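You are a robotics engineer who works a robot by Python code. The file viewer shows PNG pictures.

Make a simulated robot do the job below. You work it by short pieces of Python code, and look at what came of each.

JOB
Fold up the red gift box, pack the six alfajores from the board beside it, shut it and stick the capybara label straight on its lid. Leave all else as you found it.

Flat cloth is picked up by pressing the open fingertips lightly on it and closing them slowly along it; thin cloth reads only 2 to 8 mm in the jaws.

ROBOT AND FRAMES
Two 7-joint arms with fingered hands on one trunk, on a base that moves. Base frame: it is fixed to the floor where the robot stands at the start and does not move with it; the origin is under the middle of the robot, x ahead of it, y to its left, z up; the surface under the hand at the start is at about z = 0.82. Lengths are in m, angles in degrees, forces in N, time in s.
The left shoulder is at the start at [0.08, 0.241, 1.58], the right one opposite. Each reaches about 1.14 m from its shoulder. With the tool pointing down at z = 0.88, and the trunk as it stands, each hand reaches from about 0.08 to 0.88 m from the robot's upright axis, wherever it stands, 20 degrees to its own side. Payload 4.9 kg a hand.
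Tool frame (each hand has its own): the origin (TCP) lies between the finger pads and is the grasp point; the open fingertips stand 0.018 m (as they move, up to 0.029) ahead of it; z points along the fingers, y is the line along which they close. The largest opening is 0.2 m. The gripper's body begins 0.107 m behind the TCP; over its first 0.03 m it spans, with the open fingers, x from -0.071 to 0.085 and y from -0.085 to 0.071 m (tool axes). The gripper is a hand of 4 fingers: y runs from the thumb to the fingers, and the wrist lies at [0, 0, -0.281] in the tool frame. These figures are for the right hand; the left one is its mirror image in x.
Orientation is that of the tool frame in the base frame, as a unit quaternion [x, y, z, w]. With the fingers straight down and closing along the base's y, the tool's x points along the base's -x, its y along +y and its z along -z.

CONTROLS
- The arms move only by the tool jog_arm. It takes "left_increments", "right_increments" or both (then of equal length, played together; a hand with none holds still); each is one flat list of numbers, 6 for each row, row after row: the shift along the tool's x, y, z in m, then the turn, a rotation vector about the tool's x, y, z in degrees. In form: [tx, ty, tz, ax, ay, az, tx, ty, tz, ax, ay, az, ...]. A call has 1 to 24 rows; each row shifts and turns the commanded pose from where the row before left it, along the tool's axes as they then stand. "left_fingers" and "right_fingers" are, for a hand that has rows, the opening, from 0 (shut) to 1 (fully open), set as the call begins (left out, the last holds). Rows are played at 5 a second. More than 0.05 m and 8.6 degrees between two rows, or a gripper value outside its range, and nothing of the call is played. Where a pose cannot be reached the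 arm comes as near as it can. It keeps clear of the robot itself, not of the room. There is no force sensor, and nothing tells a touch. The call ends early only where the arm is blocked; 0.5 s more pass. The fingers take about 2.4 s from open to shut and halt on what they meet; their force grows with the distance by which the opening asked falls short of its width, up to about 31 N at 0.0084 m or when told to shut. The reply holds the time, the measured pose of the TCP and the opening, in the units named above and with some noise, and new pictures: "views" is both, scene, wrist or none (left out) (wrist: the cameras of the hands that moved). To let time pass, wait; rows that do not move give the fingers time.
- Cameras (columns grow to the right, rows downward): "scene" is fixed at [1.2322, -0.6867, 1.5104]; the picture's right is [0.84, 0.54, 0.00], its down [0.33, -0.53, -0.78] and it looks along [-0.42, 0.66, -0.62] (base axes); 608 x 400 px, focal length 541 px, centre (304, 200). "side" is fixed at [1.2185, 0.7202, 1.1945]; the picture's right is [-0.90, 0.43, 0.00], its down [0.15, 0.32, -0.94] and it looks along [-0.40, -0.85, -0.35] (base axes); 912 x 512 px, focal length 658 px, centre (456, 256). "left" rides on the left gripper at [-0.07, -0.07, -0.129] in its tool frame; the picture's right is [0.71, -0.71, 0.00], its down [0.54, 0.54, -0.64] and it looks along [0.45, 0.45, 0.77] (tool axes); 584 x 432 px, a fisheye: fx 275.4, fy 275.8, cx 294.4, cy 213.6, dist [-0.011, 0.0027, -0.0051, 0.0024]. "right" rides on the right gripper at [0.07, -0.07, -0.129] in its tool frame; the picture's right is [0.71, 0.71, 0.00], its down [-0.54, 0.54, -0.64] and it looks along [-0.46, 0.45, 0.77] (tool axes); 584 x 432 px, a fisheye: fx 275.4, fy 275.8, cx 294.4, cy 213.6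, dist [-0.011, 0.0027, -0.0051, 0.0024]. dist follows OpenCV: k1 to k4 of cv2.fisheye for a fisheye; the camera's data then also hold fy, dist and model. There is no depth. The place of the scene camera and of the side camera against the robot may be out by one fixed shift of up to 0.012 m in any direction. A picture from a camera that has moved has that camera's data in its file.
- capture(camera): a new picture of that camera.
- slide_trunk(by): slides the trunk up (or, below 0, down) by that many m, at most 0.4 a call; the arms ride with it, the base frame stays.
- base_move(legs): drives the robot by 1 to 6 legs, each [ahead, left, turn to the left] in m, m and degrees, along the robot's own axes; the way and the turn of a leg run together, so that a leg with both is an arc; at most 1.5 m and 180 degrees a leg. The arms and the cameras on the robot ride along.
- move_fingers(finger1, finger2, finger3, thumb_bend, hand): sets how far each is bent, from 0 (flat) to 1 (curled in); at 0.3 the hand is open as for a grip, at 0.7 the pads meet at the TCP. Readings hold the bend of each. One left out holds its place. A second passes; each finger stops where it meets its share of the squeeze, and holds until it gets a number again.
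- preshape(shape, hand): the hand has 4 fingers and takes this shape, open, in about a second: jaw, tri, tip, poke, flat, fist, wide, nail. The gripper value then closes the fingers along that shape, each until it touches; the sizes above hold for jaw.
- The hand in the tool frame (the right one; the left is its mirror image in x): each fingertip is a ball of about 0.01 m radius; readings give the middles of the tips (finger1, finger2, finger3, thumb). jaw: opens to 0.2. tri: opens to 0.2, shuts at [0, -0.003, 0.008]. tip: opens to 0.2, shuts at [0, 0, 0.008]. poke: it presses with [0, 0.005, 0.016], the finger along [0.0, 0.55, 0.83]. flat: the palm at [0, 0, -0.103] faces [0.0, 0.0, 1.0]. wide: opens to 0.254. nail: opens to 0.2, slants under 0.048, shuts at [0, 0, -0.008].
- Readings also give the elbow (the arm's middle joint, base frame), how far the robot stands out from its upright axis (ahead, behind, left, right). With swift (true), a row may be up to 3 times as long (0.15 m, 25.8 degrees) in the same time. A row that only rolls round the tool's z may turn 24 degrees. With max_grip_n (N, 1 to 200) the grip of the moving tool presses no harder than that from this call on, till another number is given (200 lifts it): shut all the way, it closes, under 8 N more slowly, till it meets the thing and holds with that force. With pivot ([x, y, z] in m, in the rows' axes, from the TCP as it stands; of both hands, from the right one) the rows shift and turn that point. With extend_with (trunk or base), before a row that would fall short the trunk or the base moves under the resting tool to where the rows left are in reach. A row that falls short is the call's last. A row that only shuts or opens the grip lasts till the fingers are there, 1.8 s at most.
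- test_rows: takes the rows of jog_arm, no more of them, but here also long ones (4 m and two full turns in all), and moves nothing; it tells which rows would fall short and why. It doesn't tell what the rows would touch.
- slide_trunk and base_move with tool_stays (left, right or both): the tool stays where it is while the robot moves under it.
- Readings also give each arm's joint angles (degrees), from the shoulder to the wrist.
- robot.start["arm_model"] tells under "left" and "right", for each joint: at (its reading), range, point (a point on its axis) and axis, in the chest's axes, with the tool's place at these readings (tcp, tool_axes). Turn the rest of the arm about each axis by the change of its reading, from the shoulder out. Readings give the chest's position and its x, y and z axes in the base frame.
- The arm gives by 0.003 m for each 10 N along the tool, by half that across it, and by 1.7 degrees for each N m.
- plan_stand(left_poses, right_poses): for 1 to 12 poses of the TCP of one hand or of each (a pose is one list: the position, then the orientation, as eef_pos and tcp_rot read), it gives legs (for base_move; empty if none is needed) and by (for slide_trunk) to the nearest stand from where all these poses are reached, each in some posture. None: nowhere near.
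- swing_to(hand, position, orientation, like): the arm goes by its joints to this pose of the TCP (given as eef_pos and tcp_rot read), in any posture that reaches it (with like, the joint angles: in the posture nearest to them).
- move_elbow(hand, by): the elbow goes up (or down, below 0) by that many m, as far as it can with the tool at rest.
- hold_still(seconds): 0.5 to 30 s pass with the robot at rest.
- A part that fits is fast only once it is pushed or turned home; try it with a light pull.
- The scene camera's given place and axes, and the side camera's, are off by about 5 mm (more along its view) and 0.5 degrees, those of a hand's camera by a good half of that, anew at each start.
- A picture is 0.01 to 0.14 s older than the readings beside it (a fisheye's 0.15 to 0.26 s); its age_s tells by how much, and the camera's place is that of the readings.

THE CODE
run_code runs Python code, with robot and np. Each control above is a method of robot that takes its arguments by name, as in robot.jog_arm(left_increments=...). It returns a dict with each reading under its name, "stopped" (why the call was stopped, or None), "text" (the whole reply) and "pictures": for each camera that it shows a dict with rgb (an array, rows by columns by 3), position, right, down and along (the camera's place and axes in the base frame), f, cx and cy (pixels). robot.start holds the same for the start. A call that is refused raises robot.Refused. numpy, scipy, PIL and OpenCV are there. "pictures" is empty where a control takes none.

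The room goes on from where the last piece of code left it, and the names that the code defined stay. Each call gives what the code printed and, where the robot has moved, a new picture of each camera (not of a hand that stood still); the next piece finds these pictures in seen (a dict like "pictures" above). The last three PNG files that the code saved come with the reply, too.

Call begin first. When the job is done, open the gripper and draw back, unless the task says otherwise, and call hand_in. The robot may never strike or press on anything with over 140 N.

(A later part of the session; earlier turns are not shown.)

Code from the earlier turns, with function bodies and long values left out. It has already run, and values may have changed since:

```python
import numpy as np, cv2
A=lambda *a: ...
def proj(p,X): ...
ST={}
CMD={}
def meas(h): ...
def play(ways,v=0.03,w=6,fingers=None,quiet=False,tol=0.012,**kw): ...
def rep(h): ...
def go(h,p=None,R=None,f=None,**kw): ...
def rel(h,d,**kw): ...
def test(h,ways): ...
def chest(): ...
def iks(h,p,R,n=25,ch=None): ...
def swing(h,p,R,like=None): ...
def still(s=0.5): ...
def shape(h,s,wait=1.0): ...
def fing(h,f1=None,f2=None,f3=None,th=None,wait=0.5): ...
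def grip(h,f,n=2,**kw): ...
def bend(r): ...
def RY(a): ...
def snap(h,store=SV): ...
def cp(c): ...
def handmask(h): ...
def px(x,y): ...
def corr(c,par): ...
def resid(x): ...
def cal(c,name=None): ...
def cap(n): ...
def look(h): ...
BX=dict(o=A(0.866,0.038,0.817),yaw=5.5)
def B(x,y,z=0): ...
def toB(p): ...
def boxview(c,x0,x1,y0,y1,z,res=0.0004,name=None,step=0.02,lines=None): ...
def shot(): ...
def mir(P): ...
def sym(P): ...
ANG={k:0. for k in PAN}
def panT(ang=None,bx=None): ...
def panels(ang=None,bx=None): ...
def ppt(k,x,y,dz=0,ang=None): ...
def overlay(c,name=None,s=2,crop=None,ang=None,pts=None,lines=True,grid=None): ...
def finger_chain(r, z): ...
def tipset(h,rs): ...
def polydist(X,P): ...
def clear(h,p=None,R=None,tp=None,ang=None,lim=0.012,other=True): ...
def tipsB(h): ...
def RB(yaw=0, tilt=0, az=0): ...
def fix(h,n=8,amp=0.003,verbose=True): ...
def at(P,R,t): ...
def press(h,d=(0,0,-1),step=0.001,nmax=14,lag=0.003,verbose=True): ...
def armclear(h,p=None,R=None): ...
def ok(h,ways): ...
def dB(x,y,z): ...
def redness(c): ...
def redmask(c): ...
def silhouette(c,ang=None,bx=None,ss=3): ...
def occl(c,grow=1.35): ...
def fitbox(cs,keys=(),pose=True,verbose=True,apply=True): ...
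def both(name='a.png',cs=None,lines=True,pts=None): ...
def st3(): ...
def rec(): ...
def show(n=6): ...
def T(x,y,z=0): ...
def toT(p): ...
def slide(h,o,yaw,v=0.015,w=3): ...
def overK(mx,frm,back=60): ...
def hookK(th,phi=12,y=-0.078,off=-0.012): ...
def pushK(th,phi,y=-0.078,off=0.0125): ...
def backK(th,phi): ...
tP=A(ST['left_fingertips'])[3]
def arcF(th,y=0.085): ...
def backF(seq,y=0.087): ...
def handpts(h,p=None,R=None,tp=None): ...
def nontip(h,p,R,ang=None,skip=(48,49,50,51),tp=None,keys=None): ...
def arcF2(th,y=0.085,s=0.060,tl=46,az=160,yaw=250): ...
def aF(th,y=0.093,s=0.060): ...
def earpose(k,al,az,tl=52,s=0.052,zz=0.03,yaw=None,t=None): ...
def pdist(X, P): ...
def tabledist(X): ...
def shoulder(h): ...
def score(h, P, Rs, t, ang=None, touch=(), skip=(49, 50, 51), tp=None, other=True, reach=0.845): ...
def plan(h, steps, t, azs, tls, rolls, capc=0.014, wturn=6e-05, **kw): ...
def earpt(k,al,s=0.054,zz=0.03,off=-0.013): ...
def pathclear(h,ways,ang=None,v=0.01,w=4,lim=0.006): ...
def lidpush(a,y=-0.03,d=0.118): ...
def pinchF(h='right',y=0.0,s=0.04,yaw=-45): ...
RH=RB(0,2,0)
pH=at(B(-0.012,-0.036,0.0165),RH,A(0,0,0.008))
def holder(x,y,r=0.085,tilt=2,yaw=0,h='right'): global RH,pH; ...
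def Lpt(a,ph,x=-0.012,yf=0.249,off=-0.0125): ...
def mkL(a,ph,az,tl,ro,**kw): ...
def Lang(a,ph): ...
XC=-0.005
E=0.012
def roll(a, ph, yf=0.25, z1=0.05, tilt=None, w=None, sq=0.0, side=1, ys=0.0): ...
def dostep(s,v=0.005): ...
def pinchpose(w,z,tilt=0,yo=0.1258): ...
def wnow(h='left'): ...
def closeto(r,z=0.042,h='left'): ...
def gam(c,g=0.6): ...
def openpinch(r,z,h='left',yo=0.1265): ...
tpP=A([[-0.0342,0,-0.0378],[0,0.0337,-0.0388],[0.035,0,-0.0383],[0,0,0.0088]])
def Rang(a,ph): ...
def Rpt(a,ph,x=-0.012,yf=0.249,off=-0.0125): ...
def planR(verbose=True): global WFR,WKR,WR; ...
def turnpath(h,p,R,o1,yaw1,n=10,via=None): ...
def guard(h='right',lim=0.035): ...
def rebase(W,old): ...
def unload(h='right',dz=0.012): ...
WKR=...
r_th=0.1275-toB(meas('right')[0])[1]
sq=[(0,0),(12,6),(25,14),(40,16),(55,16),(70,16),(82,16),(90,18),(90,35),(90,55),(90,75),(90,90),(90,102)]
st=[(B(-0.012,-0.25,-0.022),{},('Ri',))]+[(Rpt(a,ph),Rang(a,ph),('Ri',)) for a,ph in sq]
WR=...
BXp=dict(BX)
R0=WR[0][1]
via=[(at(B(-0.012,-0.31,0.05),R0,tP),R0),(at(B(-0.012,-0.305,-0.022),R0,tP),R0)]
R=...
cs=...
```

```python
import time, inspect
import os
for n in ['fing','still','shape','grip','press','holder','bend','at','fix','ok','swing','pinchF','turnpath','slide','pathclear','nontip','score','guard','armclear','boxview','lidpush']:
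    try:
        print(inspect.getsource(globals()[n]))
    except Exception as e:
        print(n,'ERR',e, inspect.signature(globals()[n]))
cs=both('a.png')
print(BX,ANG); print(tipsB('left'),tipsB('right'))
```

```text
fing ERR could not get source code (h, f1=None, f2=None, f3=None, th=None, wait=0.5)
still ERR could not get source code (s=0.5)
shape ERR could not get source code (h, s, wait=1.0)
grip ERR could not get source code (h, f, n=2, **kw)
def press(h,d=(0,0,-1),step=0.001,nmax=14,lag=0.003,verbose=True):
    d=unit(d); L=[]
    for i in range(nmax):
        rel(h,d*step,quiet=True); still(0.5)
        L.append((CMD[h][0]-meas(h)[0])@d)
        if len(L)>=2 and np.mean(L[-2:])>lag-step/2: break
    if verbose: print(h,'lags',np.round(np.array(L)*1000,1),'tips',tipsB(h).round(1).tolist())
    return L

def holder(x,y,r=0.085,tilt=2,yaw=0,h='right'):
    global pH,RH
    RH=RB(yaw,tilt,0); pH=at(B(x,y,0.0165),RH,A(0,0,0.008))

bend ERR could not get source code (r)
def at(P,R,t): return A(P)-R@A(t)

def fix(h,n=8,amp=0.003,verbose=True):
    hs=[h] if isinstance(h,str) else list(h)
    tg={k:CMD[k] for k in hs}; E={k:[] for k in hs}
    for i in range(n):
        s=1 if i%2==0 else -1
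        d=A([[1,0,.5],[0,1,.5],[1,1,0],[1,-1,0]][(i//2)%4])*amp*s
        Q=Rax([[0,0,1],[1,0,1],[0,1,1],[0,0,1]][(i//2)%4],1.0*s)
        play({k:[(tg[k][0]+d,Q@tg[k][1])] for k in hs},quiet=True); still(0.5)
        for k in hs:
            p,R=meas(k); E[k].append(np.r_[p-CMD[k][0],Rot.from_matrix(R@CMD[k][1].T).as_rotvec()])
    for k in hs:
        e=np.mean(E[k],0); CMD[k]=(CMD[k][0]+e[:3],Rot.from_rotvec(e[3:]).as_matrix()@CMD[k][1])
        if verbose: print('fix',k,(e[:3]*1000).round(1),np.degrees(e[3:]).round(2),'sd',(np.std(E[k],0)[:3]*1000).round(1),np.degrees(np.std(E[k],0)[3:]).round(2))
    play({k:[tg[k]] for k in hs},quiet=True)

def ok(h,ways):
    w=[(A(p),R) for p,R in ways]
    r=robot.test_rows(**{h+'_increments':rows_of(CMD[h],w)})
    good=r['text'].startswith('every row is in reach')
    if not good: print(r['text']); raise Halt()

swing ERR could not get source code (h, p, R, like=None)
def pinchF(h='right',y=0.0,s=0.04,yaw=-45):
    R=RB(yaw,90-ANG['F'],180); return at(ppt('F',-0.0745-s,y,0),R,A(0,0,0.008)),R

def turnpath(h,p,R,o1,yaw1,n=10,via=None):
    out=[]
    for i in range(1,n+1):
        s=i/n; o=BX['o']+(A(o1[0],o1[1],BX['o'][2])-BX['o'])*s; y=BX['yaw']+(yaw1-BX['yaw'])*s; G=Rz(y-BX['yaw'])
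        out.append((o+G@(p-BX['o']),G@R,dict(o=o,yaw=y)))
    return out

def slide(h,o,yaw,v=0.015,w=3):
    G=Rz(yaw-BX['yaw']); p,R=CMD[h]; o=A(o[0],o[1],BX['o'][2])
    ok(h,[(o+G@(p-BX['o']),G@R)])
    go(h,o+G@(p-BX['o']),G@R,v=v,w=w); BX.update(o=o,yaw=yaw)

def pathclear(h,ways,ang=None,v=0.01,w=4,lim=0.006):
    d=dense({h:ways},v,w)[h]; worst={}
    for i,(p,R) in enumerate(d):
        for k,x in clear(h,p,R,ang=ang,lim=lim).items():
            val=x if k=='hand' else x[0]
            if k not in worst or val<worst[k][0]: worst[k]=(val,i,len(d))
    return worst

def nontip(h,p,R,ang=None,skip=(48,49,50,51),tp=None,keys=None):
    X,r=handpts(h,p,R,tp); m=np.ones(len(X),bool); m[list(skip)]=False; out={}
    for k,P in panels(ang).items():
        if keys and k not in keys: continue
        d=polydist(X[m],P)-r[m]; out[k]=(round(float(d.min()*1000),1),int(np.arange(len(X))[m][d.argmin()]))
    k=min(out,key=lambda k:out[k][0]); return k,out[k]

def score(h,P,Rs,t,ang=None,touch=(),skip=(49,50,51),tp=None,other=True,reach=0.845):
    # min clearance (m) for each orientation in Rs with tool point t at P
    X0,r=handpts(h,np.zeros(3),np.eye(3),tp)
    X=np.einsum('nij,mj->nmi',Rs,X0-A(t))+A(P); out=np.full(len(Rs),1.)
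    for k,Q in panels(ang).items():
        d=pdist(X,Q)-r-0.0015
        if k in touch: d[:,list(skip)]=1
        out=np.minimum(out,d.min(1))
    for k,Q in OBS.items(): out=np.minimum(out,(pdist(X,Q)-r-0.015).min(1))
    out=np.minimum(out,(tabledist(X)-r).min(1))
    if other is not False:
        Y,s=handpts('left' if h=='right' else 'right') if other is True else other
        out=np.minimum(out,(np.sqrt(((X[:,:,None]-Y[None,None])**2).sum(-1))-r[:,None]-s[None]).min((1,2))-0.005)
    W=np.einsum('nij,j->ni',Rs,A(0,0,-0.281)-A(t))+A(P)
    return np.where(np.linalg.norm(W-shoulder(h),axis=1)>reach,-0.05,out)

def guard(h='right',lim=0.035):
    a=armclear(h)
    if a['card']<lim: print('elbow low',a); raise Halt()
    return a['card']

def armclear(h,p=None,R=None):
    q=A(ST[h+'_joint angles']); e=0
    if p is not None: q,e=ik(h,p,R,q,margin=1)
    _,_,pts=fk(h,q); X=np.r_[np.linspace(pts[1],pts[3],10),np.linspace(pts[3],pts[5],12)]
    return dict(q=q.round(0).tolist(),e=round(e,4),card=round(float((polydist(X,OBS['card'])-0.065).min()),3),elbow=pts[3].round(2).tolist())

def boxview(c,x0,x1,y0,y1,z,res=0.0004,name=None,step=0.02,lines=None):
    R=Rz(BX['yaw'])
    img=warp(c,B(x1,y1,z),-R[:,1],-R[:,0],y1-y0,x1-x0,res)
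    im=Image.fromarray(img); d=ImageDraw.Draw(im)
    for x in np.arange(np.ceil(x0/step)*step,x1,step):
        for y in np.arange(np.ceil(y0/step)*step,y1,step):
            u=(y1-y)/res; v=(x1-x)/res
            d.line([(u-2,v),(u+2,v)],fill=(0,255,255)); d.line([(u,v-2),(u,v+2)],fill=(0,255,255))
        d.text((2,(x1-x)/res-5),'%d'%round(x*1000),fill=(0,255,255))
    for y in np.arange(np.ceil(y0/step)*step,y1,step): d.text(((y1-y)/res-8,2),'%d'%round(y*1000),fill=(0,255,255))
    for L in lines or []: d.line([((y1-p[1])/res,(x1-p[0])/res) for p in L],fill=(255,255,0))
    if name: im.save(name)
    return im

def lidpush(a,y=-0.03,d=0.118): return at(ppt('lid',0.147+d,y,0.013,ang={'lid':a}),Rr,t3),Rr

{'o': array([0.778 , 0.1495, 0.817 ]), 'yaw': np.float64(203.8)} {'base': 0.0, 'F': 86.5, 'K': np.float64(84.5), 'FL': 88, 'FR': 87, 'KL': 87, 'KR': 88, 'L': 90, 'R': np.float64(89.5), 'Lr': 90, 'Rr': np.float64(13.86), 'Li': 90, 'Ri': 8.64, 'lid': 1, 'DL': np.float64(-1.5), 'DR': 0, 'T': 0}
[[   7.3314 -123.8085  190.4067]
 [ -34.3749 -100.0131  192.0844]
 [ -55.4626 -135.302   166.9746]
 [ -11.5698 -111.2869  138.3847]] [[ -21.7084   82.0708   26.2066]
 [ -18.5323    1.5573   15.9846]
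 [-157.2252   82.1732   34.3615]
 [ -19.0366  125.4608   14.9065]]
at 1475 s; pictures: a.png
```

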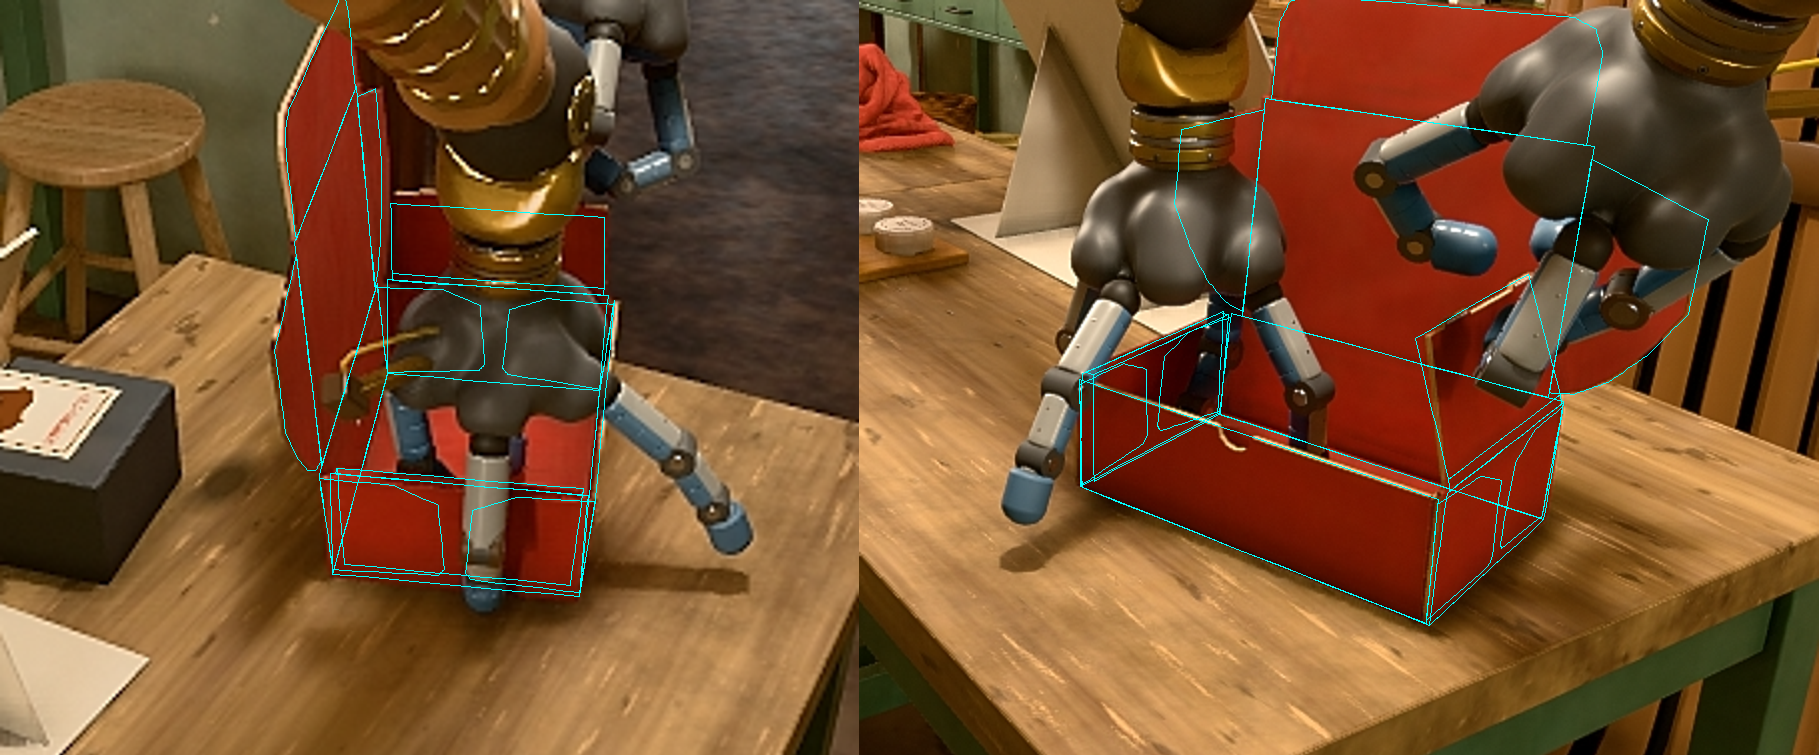

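```python
print(os.listdir('/workdir/runs/start0')[:10], len(os.listdir('/workdir/runs/start0')))
import linecache
ks=[k for k in linecache.cache if not k.startswith('/')]
print(ks[-8:])
print(BXp)
W=rebase(WR,BXp)
tt=A(ST['left_fingertips']); print(tt, ST['left_bend'])
for i,ph in zip(range(8,14),[20,35,55,75,90,102]):
    p,R=W[i]; print(i,ph,toB(p+R@tt[3])*1000,toB(Rpt(90,ph))*1000,clear('left',p,R,ang=Rang(90,ph)))
print(CMD['left'][0],W[8][0])
```

```text
['now.json', '.link', '.new', 'a.png', '.mark', 'c.png', '.shown', 'printed.txt', 'pics', 'b.png'] 10
['code142', 'code143', 'code144', 'code145', 'code146', 'code147', 'code148', 'code149']
{'o': array([0.7785, 0.1475, 0.817 ]), 'yaw': np.float64(204.10000000000002)}
[[-0.0342  0.0006 -0.0377]
 [-0.0003  0.0346 -0.0395]
 [ 0.0338  0.0006 -0.0382]
 [-0.0006 -0.0011  0.008 ]] [0.75, 0.75, 0.75, 0.82]
8 20 [ -11.3121 -109.3724  137.9388] [ -12.     -106.694   136.9201] {'Ri': (3.9, 51)}
9 35 [-11.3121 -92.5392 133.9026] [-12.     -91.8923 133.1037] {'Ri': (2.0, 51)}
10 55 [-11.3121 -75.2103 123.2793] [-12.     -74.5633 122.4804] {'Ri': (1.9, 51), 'hand': 48.3}
11 75 [-11.3121 -62.4463 107.5121] [-12.     -61.7993 106.7132] {'Ri': (1.8, 51), 'hand': 31.3}
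12 90 [-11.3121 -56.7731  93.4062] [-12.     -56.1262  92.6073] {'Ri': (1.6, 51), 'hand': 20.5}
13 102 [-11.2606 -55.012   81.2835] [-12.     -54.2868  80.6072] {'Ri': (1.4, 51), 'lid': (10.4, 5), 'hand': 12.7}
[0.7469 0.259  0.962 ] [0.7458 0.2577 0.962 ]
at 1475 s; pictures: none, as the robot has not moved
```

```python
W=rebase(WR,BXp)
ok('left',W[9:14]); play({'left':W[9:12]},v=0.005,w=3); still(0.5)
ANG.update(Rang(90,75)); cs=[cap('scene'),cap('side')]; fitbox(cs,['K']); 
if np.linalg.norm(BX['o']-BXp['o'])<0.008 and abs(BX['yaw']-BXp['yaw'])<2.5:
    W=rebase(WR,BXp); print(clear('left',*W[13],ang=Rang(90,102)))
    play({'left':W[12:14]},v=0.005,w=3); still(0.5); ANG.update(Rang(90,100))
    cs=[cap('scene'),cap('side')]; fitbox(cs,['K'])
both('a.png',cs); c=cap('right'); overlay(gam(c),'b.png',2)
```

```text
left t 1478.0 p [0.7642 0.2155 0.934 ] err mm [-0.5  0.8  2.4] rot 0.2 gap 0.0001 q [-78.6, -21.1, 72.6, 103.7, 50.4, -96.8, -43.9]
fit cost 1281->1278 shift mm [0. 0.] o [0.778  0.1495 0.817 ] yaw 203.65 {'K': np.float64(84.5)}
{'Ri': (3.1, 51), 'lid': (10.4, 5), 'hand': 12.7}
left t 1480.3 p [0.7662 0.2083 0.9065] err mm [-0.9  0.4  1. ] rot 0.2 gap 0.0001 q [-73.0, -23.1, 64.2, 103.3, 50.2, -87.2, -50.4]
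fit cost 1154->1151 shift mm [0. 0.] o [0.778  0.1495 0.817 ] yaw 203.80 {'K': np.float64(84.5)}
at 1481 s; pictures: scene, left, side, a.png, b.png
```

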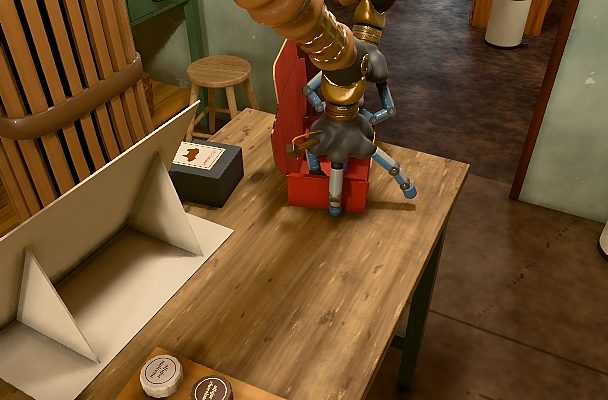

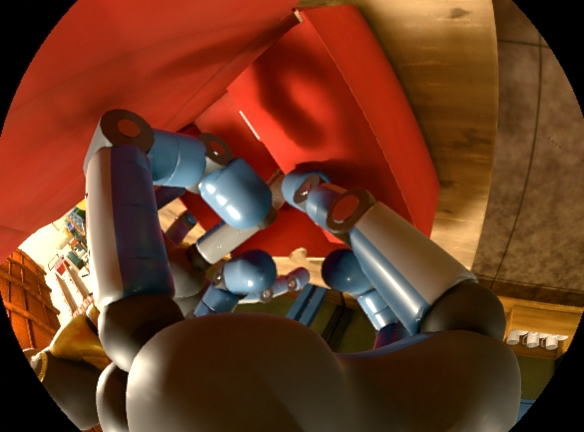

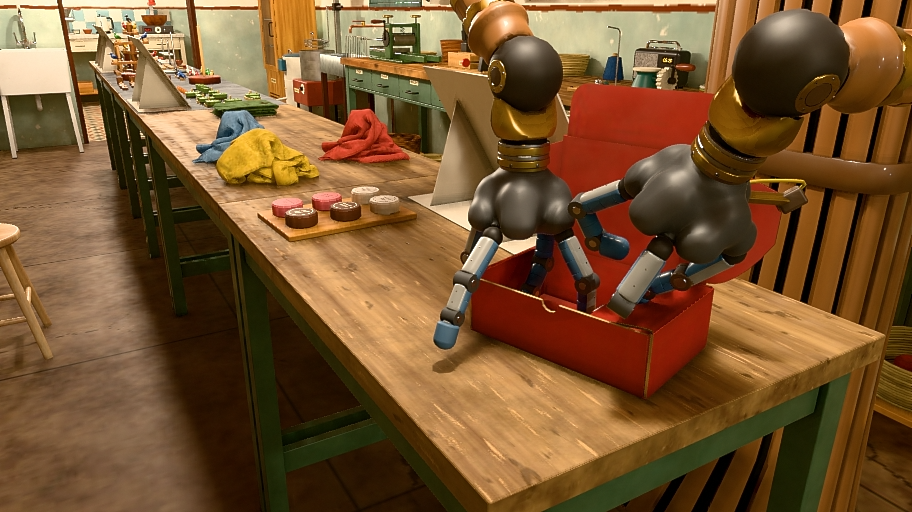

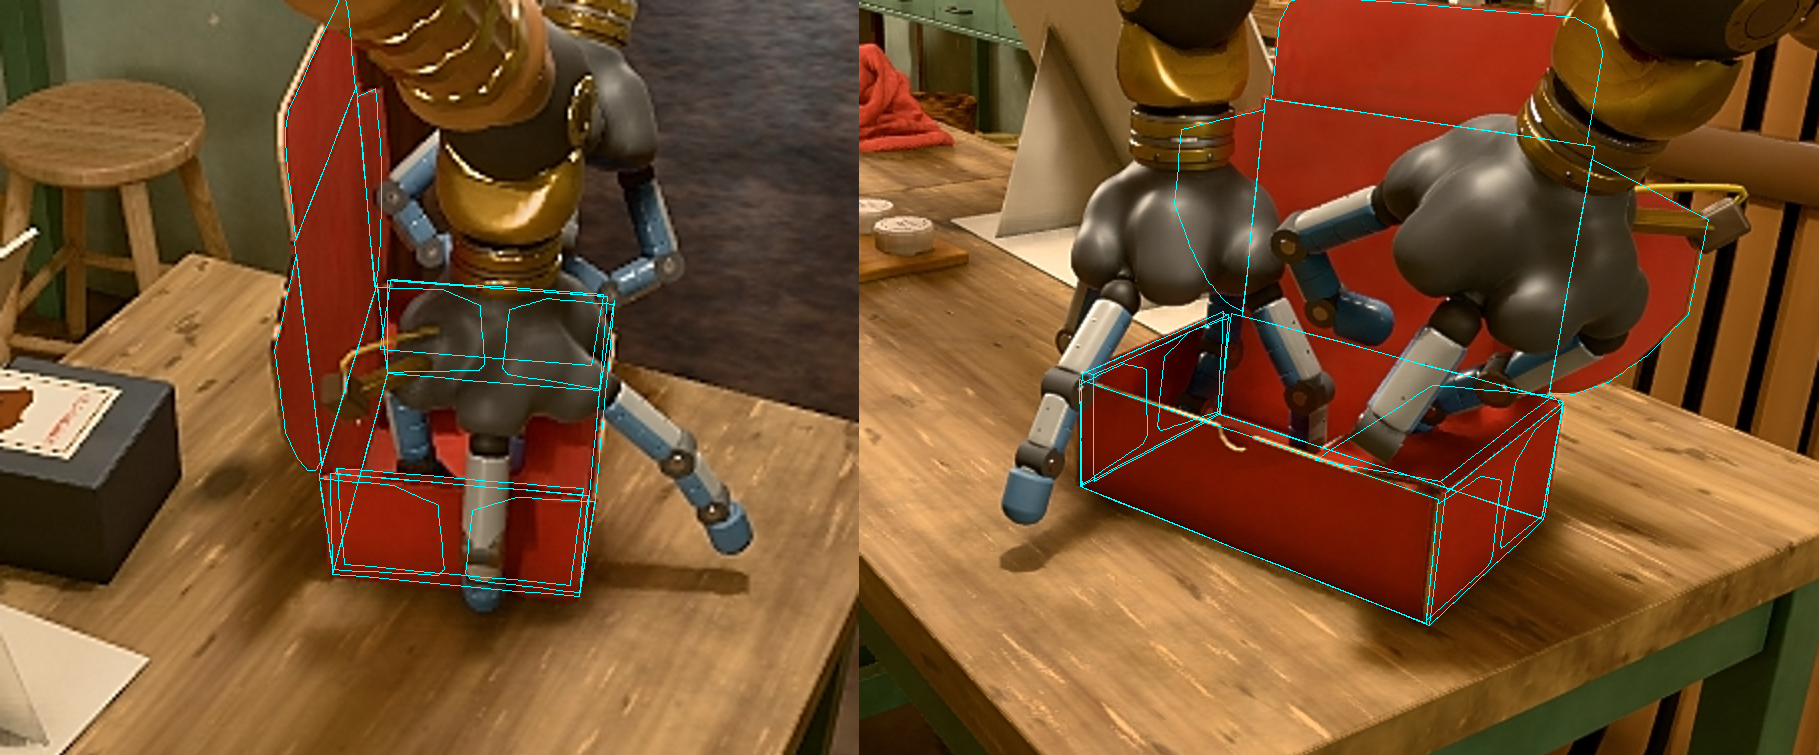

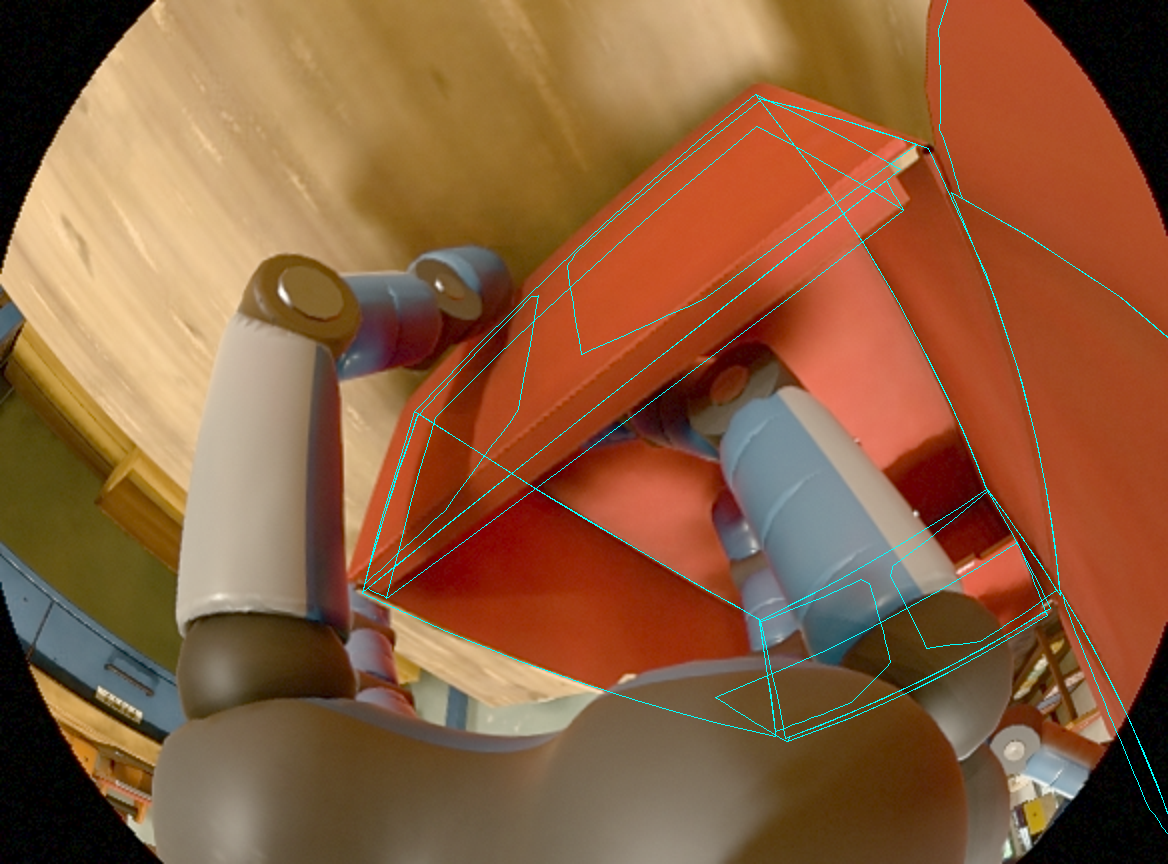

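```python
def mkR(a,ph,R,**kw): return at(Rpt(a,ph,**kw),R,tP),R
W=rebase(WR,BXp)
sq2=[(83,88,12),(76,74,11),(69,60,10),(62,46,8),(55,34,7),(48,22,6)]
w=[mkR(a,ph,W[i][1]) for a,ph,i in sq2]
for (p,R),(a,ph) in zip(w,[(83,88),(76,74),(69,60),(68,60),(68,60),(68,60)]): print(clear('left',p,R,ang=Rang(a,ph),lim=0.01))
ok('left',w); play({'left':w},v=0.007,w=3); still(1.0)
ANG.update(Rang(68,61)); cs=[cap('scene'),cap('side')]; fitbox(cs,['R','Rr','K']); both('a.png',cs); print(clear('left'))
PSI=315
def rollR(a,ph,yf=0.25,z1=0.05,tilt=None,w=None,sq=0.0):
    an=Rang(a,ph); I=toB(ppt('Ri',XC,-yf,-E,ang=an)); O=toB(ppt('R',XC,-0.1145-z1,-E,ang=an))
    if tilt is None:
        d=O-I; w=np.linalg.norm(d)/2-sq; tilt=np.degrees(np.arctan2(-d[2],-d[1])); M=(I+O)/2
    else: M=I+w*A(0,-np.cos(np.radians(tilt)),-np.sin(np.radians(tilt)))
    R=RB(PSI,tilt,270); f=(w*2**.5-0.01)/0.1
    return at(B(*M),R,A(0,0,0.008)),R,f,tilt,an
print(XC,E)
S=[rollR(60,50,tilt=48,w=0.041),rollR(68,61,tilt=45,w=0.041),rollR(80,72,tilt=38,w=0.041),rollR(89,85,tilt=31,w=0.041),rollR(90,97),rollR(90,110),rollR(90,122,z1=0.048),rollR(90,135,z1=0.045)]
for p,R,f,tl,an in S:
    print(round(f,3),round(tl,1),(toB(p)*1000).round(0),an['R'],round(an['Rr']+an['Ri']),clear('left',p,R,tp=tipset('left',[0.01+0.1*f]*4),ang=an,lim=0.008))
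test('left',[(s[0],s[1]) for s in S])
```

```text
{'Ri': (2.2, 51), 'hand': 33.1}
{'Ri': (2.0, 51)}
{'Ri': (1.8, 51)}
{}
{}
{}
left t 1487.1 p [0.7084 0.3378 0.9338] err mm [-1.5 -1.2  0.4] rot 0.3 gap 0.0001 q [-69.2, -29.0, 73.0, 102.8, 57.0, -98.4, -54.0]
fit cost 2719->2656 shift mm [0. 0.] o [0.778  0.1495 0.817 ] yaw 203.65 {'R': np.float64(66.5), 'Rr': np.float64(41.22), 'K': np.float64(84.5)}
{}
-0.005 0.012
0.48 48 [  -5. -178.  103.] 60 50 {'Ri': (0.5, 25)}
0.48 45 [  -5. -151.  103.] 68 61 {'Ri': (0.5, 38)}
0.48 38 [  -5. -119.   98.] 80 72 {'Ri': (0.5, 38)}
0.48 31 [ -5. -98.  84.] 89 85 {'FR': (2.4, 51), 'KR': (2.5, 12), 'R': (1.6, 51), 'Ri': (0.5, 25), 'hand': 37.9}
0.466 24.8 [ -5. -94.  76.] 90 97 {'FR': (0.3, 51), 'KR': (0.5, 12), 'R': (0.5, 51), 'Ri': (0.5, 25), 'hand': 30.7}
0.434 15.5 [ -5. -92.  69.] 90 110 {'FR': (0.2, 51), 'KR': (0.4, 12), 'R': (0.5, 51), 'Ri': (0.5, 38), 'hand': 29.4}
0.403 8.3 [ -5. -92.  63.] 90 122 {'FR': (0.1, 51), 'KR': (0.3, 12), 'R': (0.5, 51), 'Ri': (0.5, 25), 'hand': 27.1}
0.36 1.0 [ -5. -94.  55.] 90 135 {'FR': (-0.1, 51), 'KR': (0.2, 12), 'R': (0.5, 12), 'Rr': (7.2, 9), 'Ri': (0.5, 25), 'hand': 29.1}
every row is in reach
left fingertips at the last pose, as now bent (base frame): [[0.712, 0.251, 0.91], [0.731, 0.207, 0.912], [0.775, 0.226, 0.911], [0.744, 0.237, 0.864]]
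at 1488 s; pictures: scene, left, side, a.png
```

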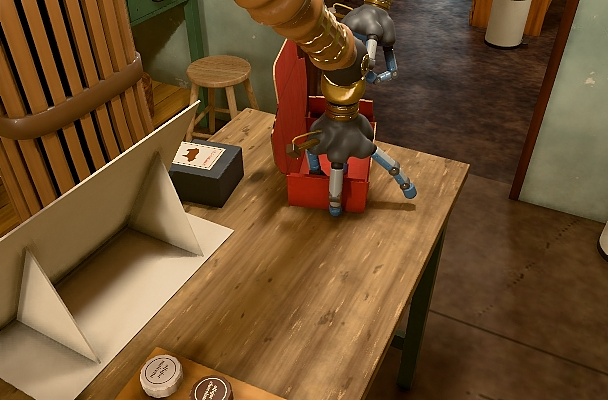

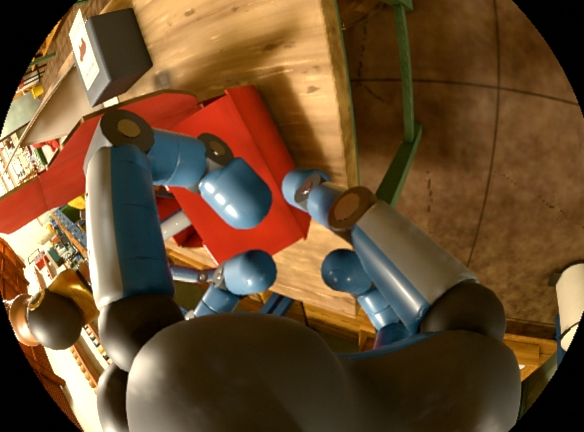

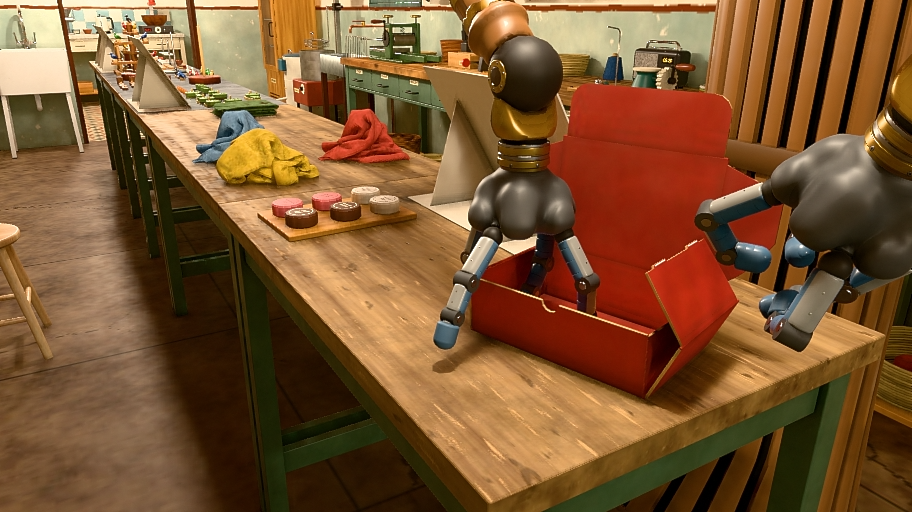

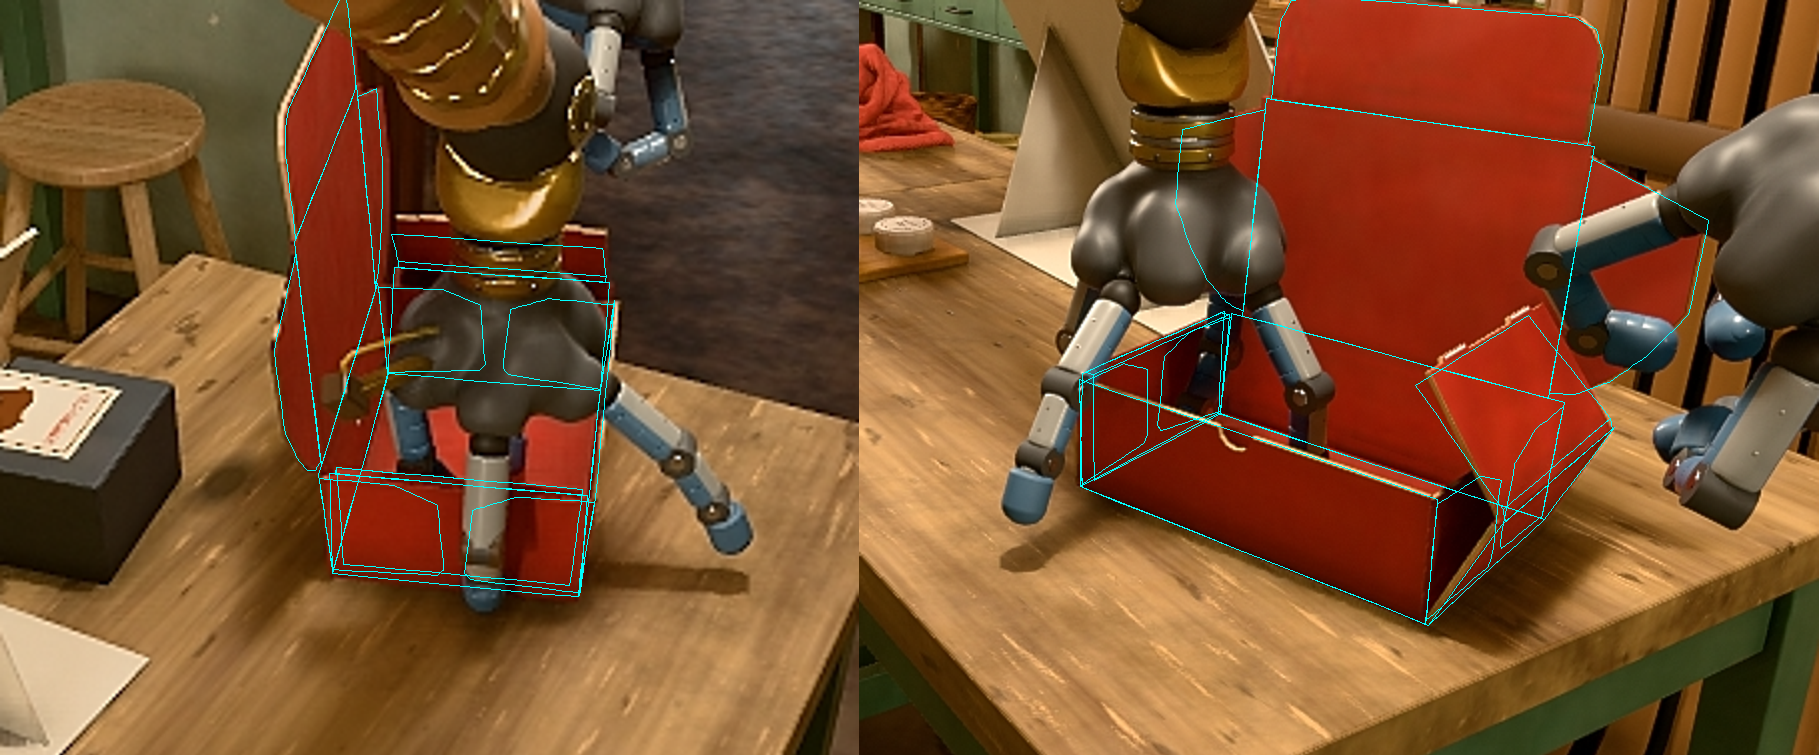

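```python
ANG.update(Rang(67,62))
go('left',CMD['left'][0]+dB(0,-0.03,0.03),v=0.02,quiet=True)
shape('left','jaw',wait=0); grip('left',0.48,n=3); still(1.5); print(ST['left_fingertips'])
pre=(S[0][0]+dB(0,-0.02,0.02),S[0][1]); pc=pathclear('left',[pre]); print(pc)
assert not pc
go('left',*pre,v=0.015,w=4,quiet=True); fix('left',n=6,amp=0.002)
for s in S[:6]: dostep(s)
still(0.5); rep('left'); ANG.update(S[5][4]); print(tipsB('left').round(1))
cs=[cap('scene'),cap('side')]; fitbox(cs,['K']); both('a.png',cs); c=cap('left'); overlay(gam(c),'c.png',2)
```

```text
[[-0.0564, 0.0005, 0.0077], [0.0002, 0.0586, 0.0085], [0.0584, 0.0002, 0.0086], [0.0002, -0.0578, 0.0083]]
{}
fix left [-1.5 -1.5  0.6] [-0.06 -0.05  0.1 ] sd [0.6 0.3 0.5] [0.14 0.14 0.11]
left t 1515.9 p [0.7469 0.2396 0.8844] err mm [ 1.3  3.6 -1.9] rot 0.6 gap 0.0778 q [-67.8, -28.2, 51.8, 109.9, 34.1, -81.5, -98.0]
[[  24.4 -125.9   51.5]
 [  26.4  -60.7   69.9]
 [ -41.3  -60.6   70.2]
 [ -42.1 -125.9   50.4]]
fit cost 1046->1022 shift mm [-0.5  1. ] o [0.7775 0.1505 0.817 ] yaw 203.35 {'K': np.float64(84.5)}
at 1516 s; pictures: scene, left, side, a.png, c.png
```

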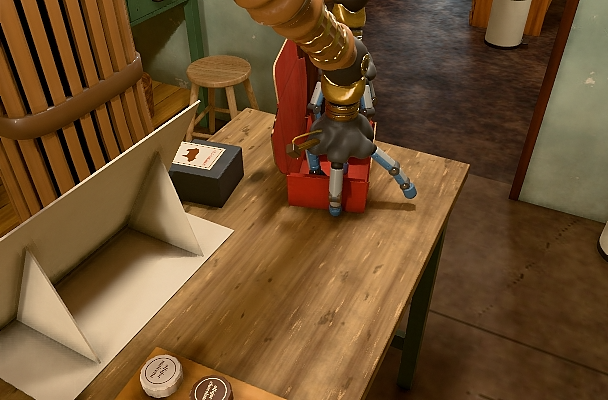

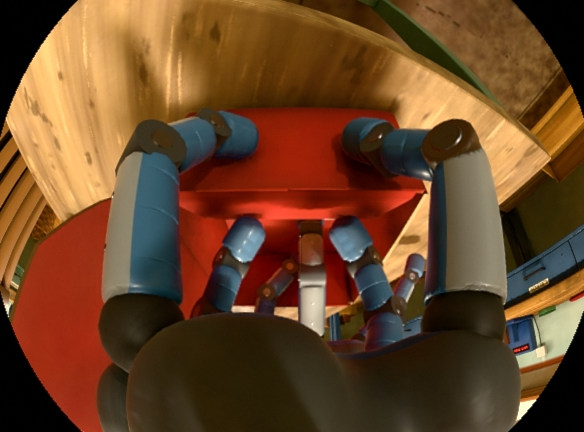

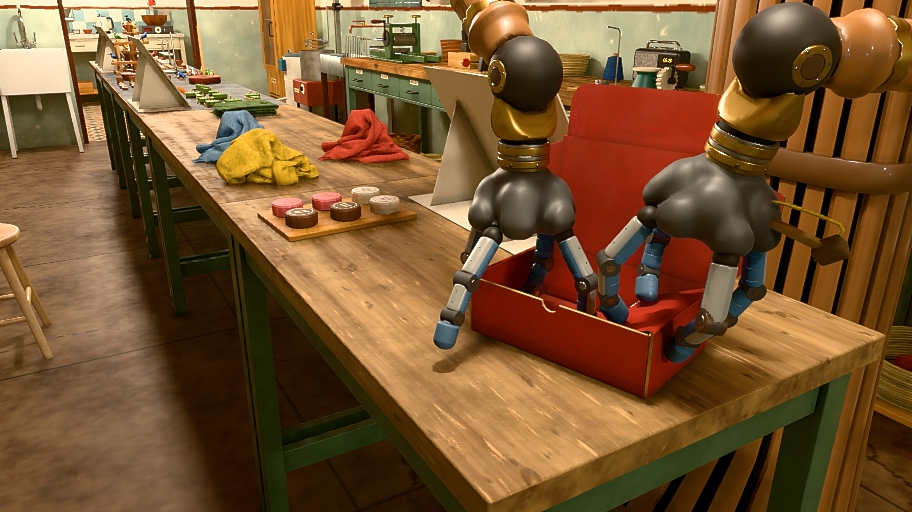

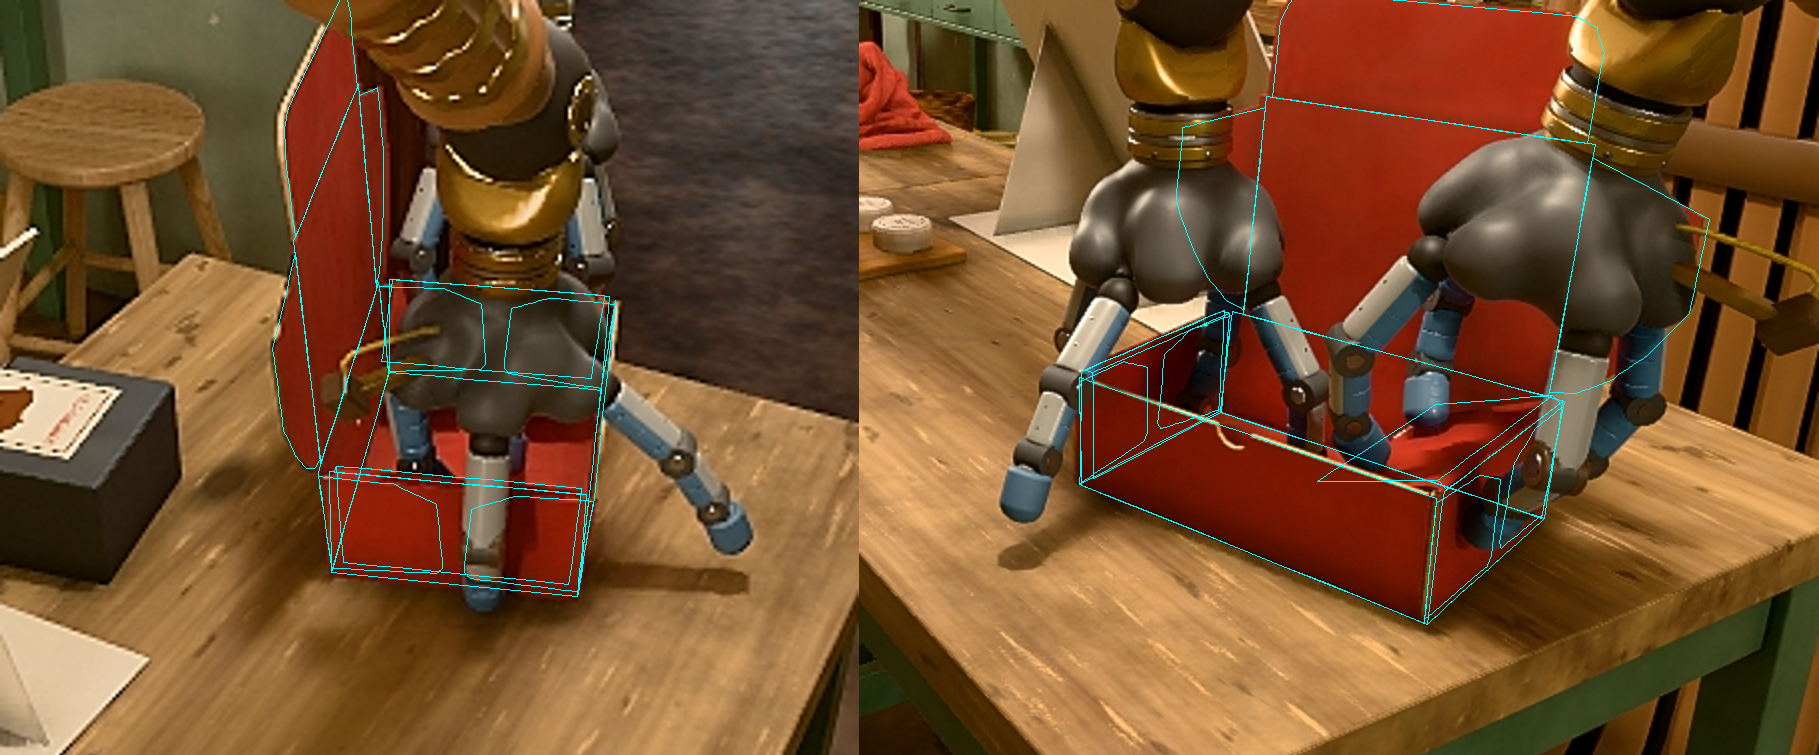

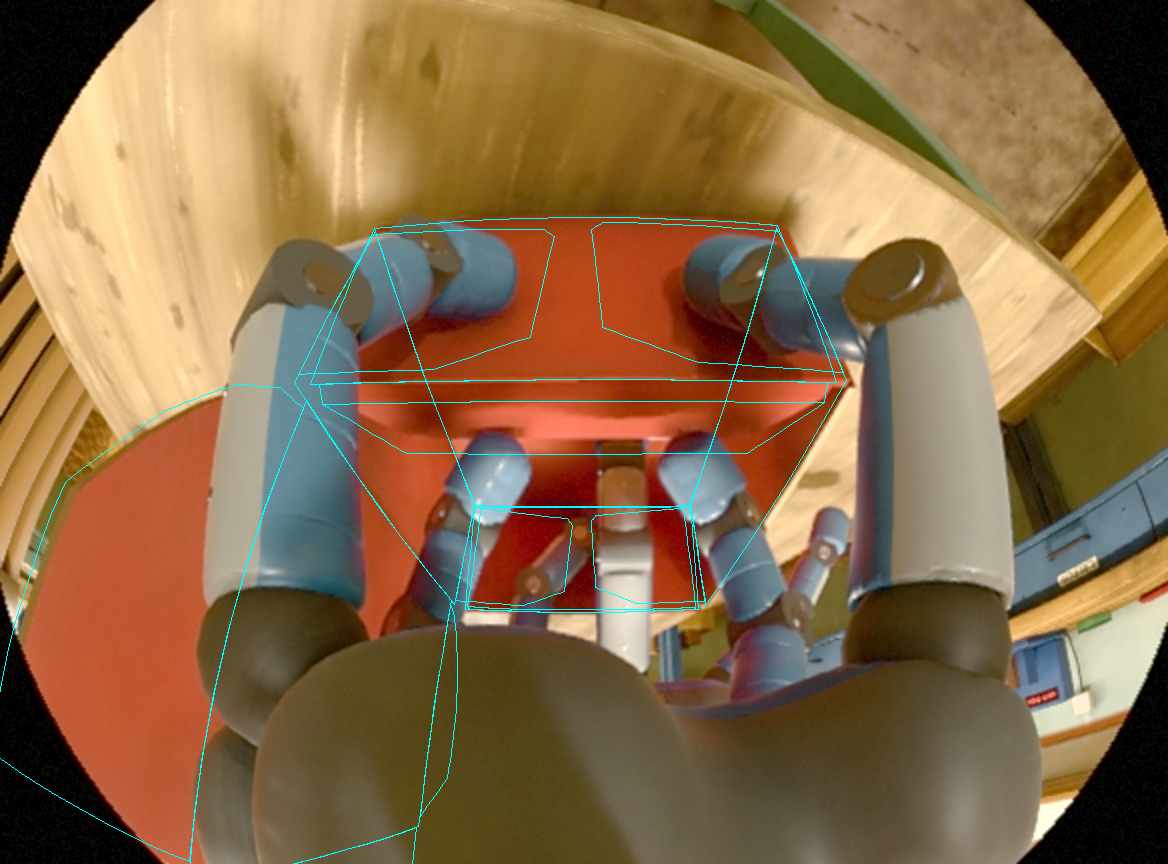

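```python
def pinchR(w,z,tilt=0,yo=0.1258):
    R=RB(PSI,tilt,270); M=A(XC,-yo+w*np.cos(np.radians(tilt)),z+w*np.sin(np.radians(tilt)))
    return at(B(*M),R,A(0,0,0.008)),R
def closeR(r,z=0.042,h='left',yo=0.1258):
    b=bend(r); w0=wnow(h); w1=r/2**.5
    play({h:[pinchR((w0+w1)/2,z,yo=yo)]},v=0.004,quiet=True)
    fing(h,b,b,b,b,wait=0.5)
    t=A(ST[h+'_fingertips']); wo=(np.hypot(*t[0,:2])+np.hypot(*t[3,:2]))/2/2**.5
    play({h:[pinchR(wo,z,yo=yo)]},v=0.004,quiet=True); still(0.5)
    print(r,round(wnow(h),4),ST[h+'_bend'],tipsB(h).round(1).tolist(),((meas(h)[0]-CMD[h][0])*1000).round(1))
print(wnow())
play({'left':[pinchR(wnow(),0.049,8),pinchR(wnow(),0.046,0)]},v=0.004,w=2,quiet=True); still(0.5)
print(wnow(),tipsB('left').round(1).tolist()); rep('left')
closeR(0.042,0.043); closeR(0.036,0.040)
c=cap('left'); overlay(gam(c),'c.png',2,lines=False)
cs=[cap('scene'),cap('side')]; fitbox(cs,['K'])
```

```text
0.033766889993519664
0.037830713476133475 [[31.2, -130.5, 43.8], [31.8, -54.4, 43.9], [-44.7, -55.0, 44.2], [-43.4, -130.4, 43.4]]
left t 1518.5 p [0.7466 0.2386 0.869 ] err mm [ 1.   1.6 -2. ] rot 0.3 gap 0.0863 q [-77.2, -23.4, 54.2, 107.2, 18.8, -92.4, -91.1]
0.042 0.03 [0.57, 0.57, 0.56, 0.57] [[24.8, -126.4, 43.4], [24.3, -67.5, 43.2], [-35.7, -65.7, 41.6], [-35.1, -126.8, 42.0]] [-0.1  1.1  0.3]
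0.036 0.0263 [0.59, 0.59, 0.59, 0.59] [[21.5, -128.0, 40.8], [21.7, -75.0, 40.3], [-29.9, -75.2, 39.7], [-31.5, -128.0, 39.6]] [-0.6  2.3  0.5]
fit cost 1065->1036 shift mm [ 0.5 -0.5] o [0.778 0.15  0.817] yaw 203.50 {'K': np.float64(84.5)}
at 1526 s; pictures: scene, left, side, c.png
```

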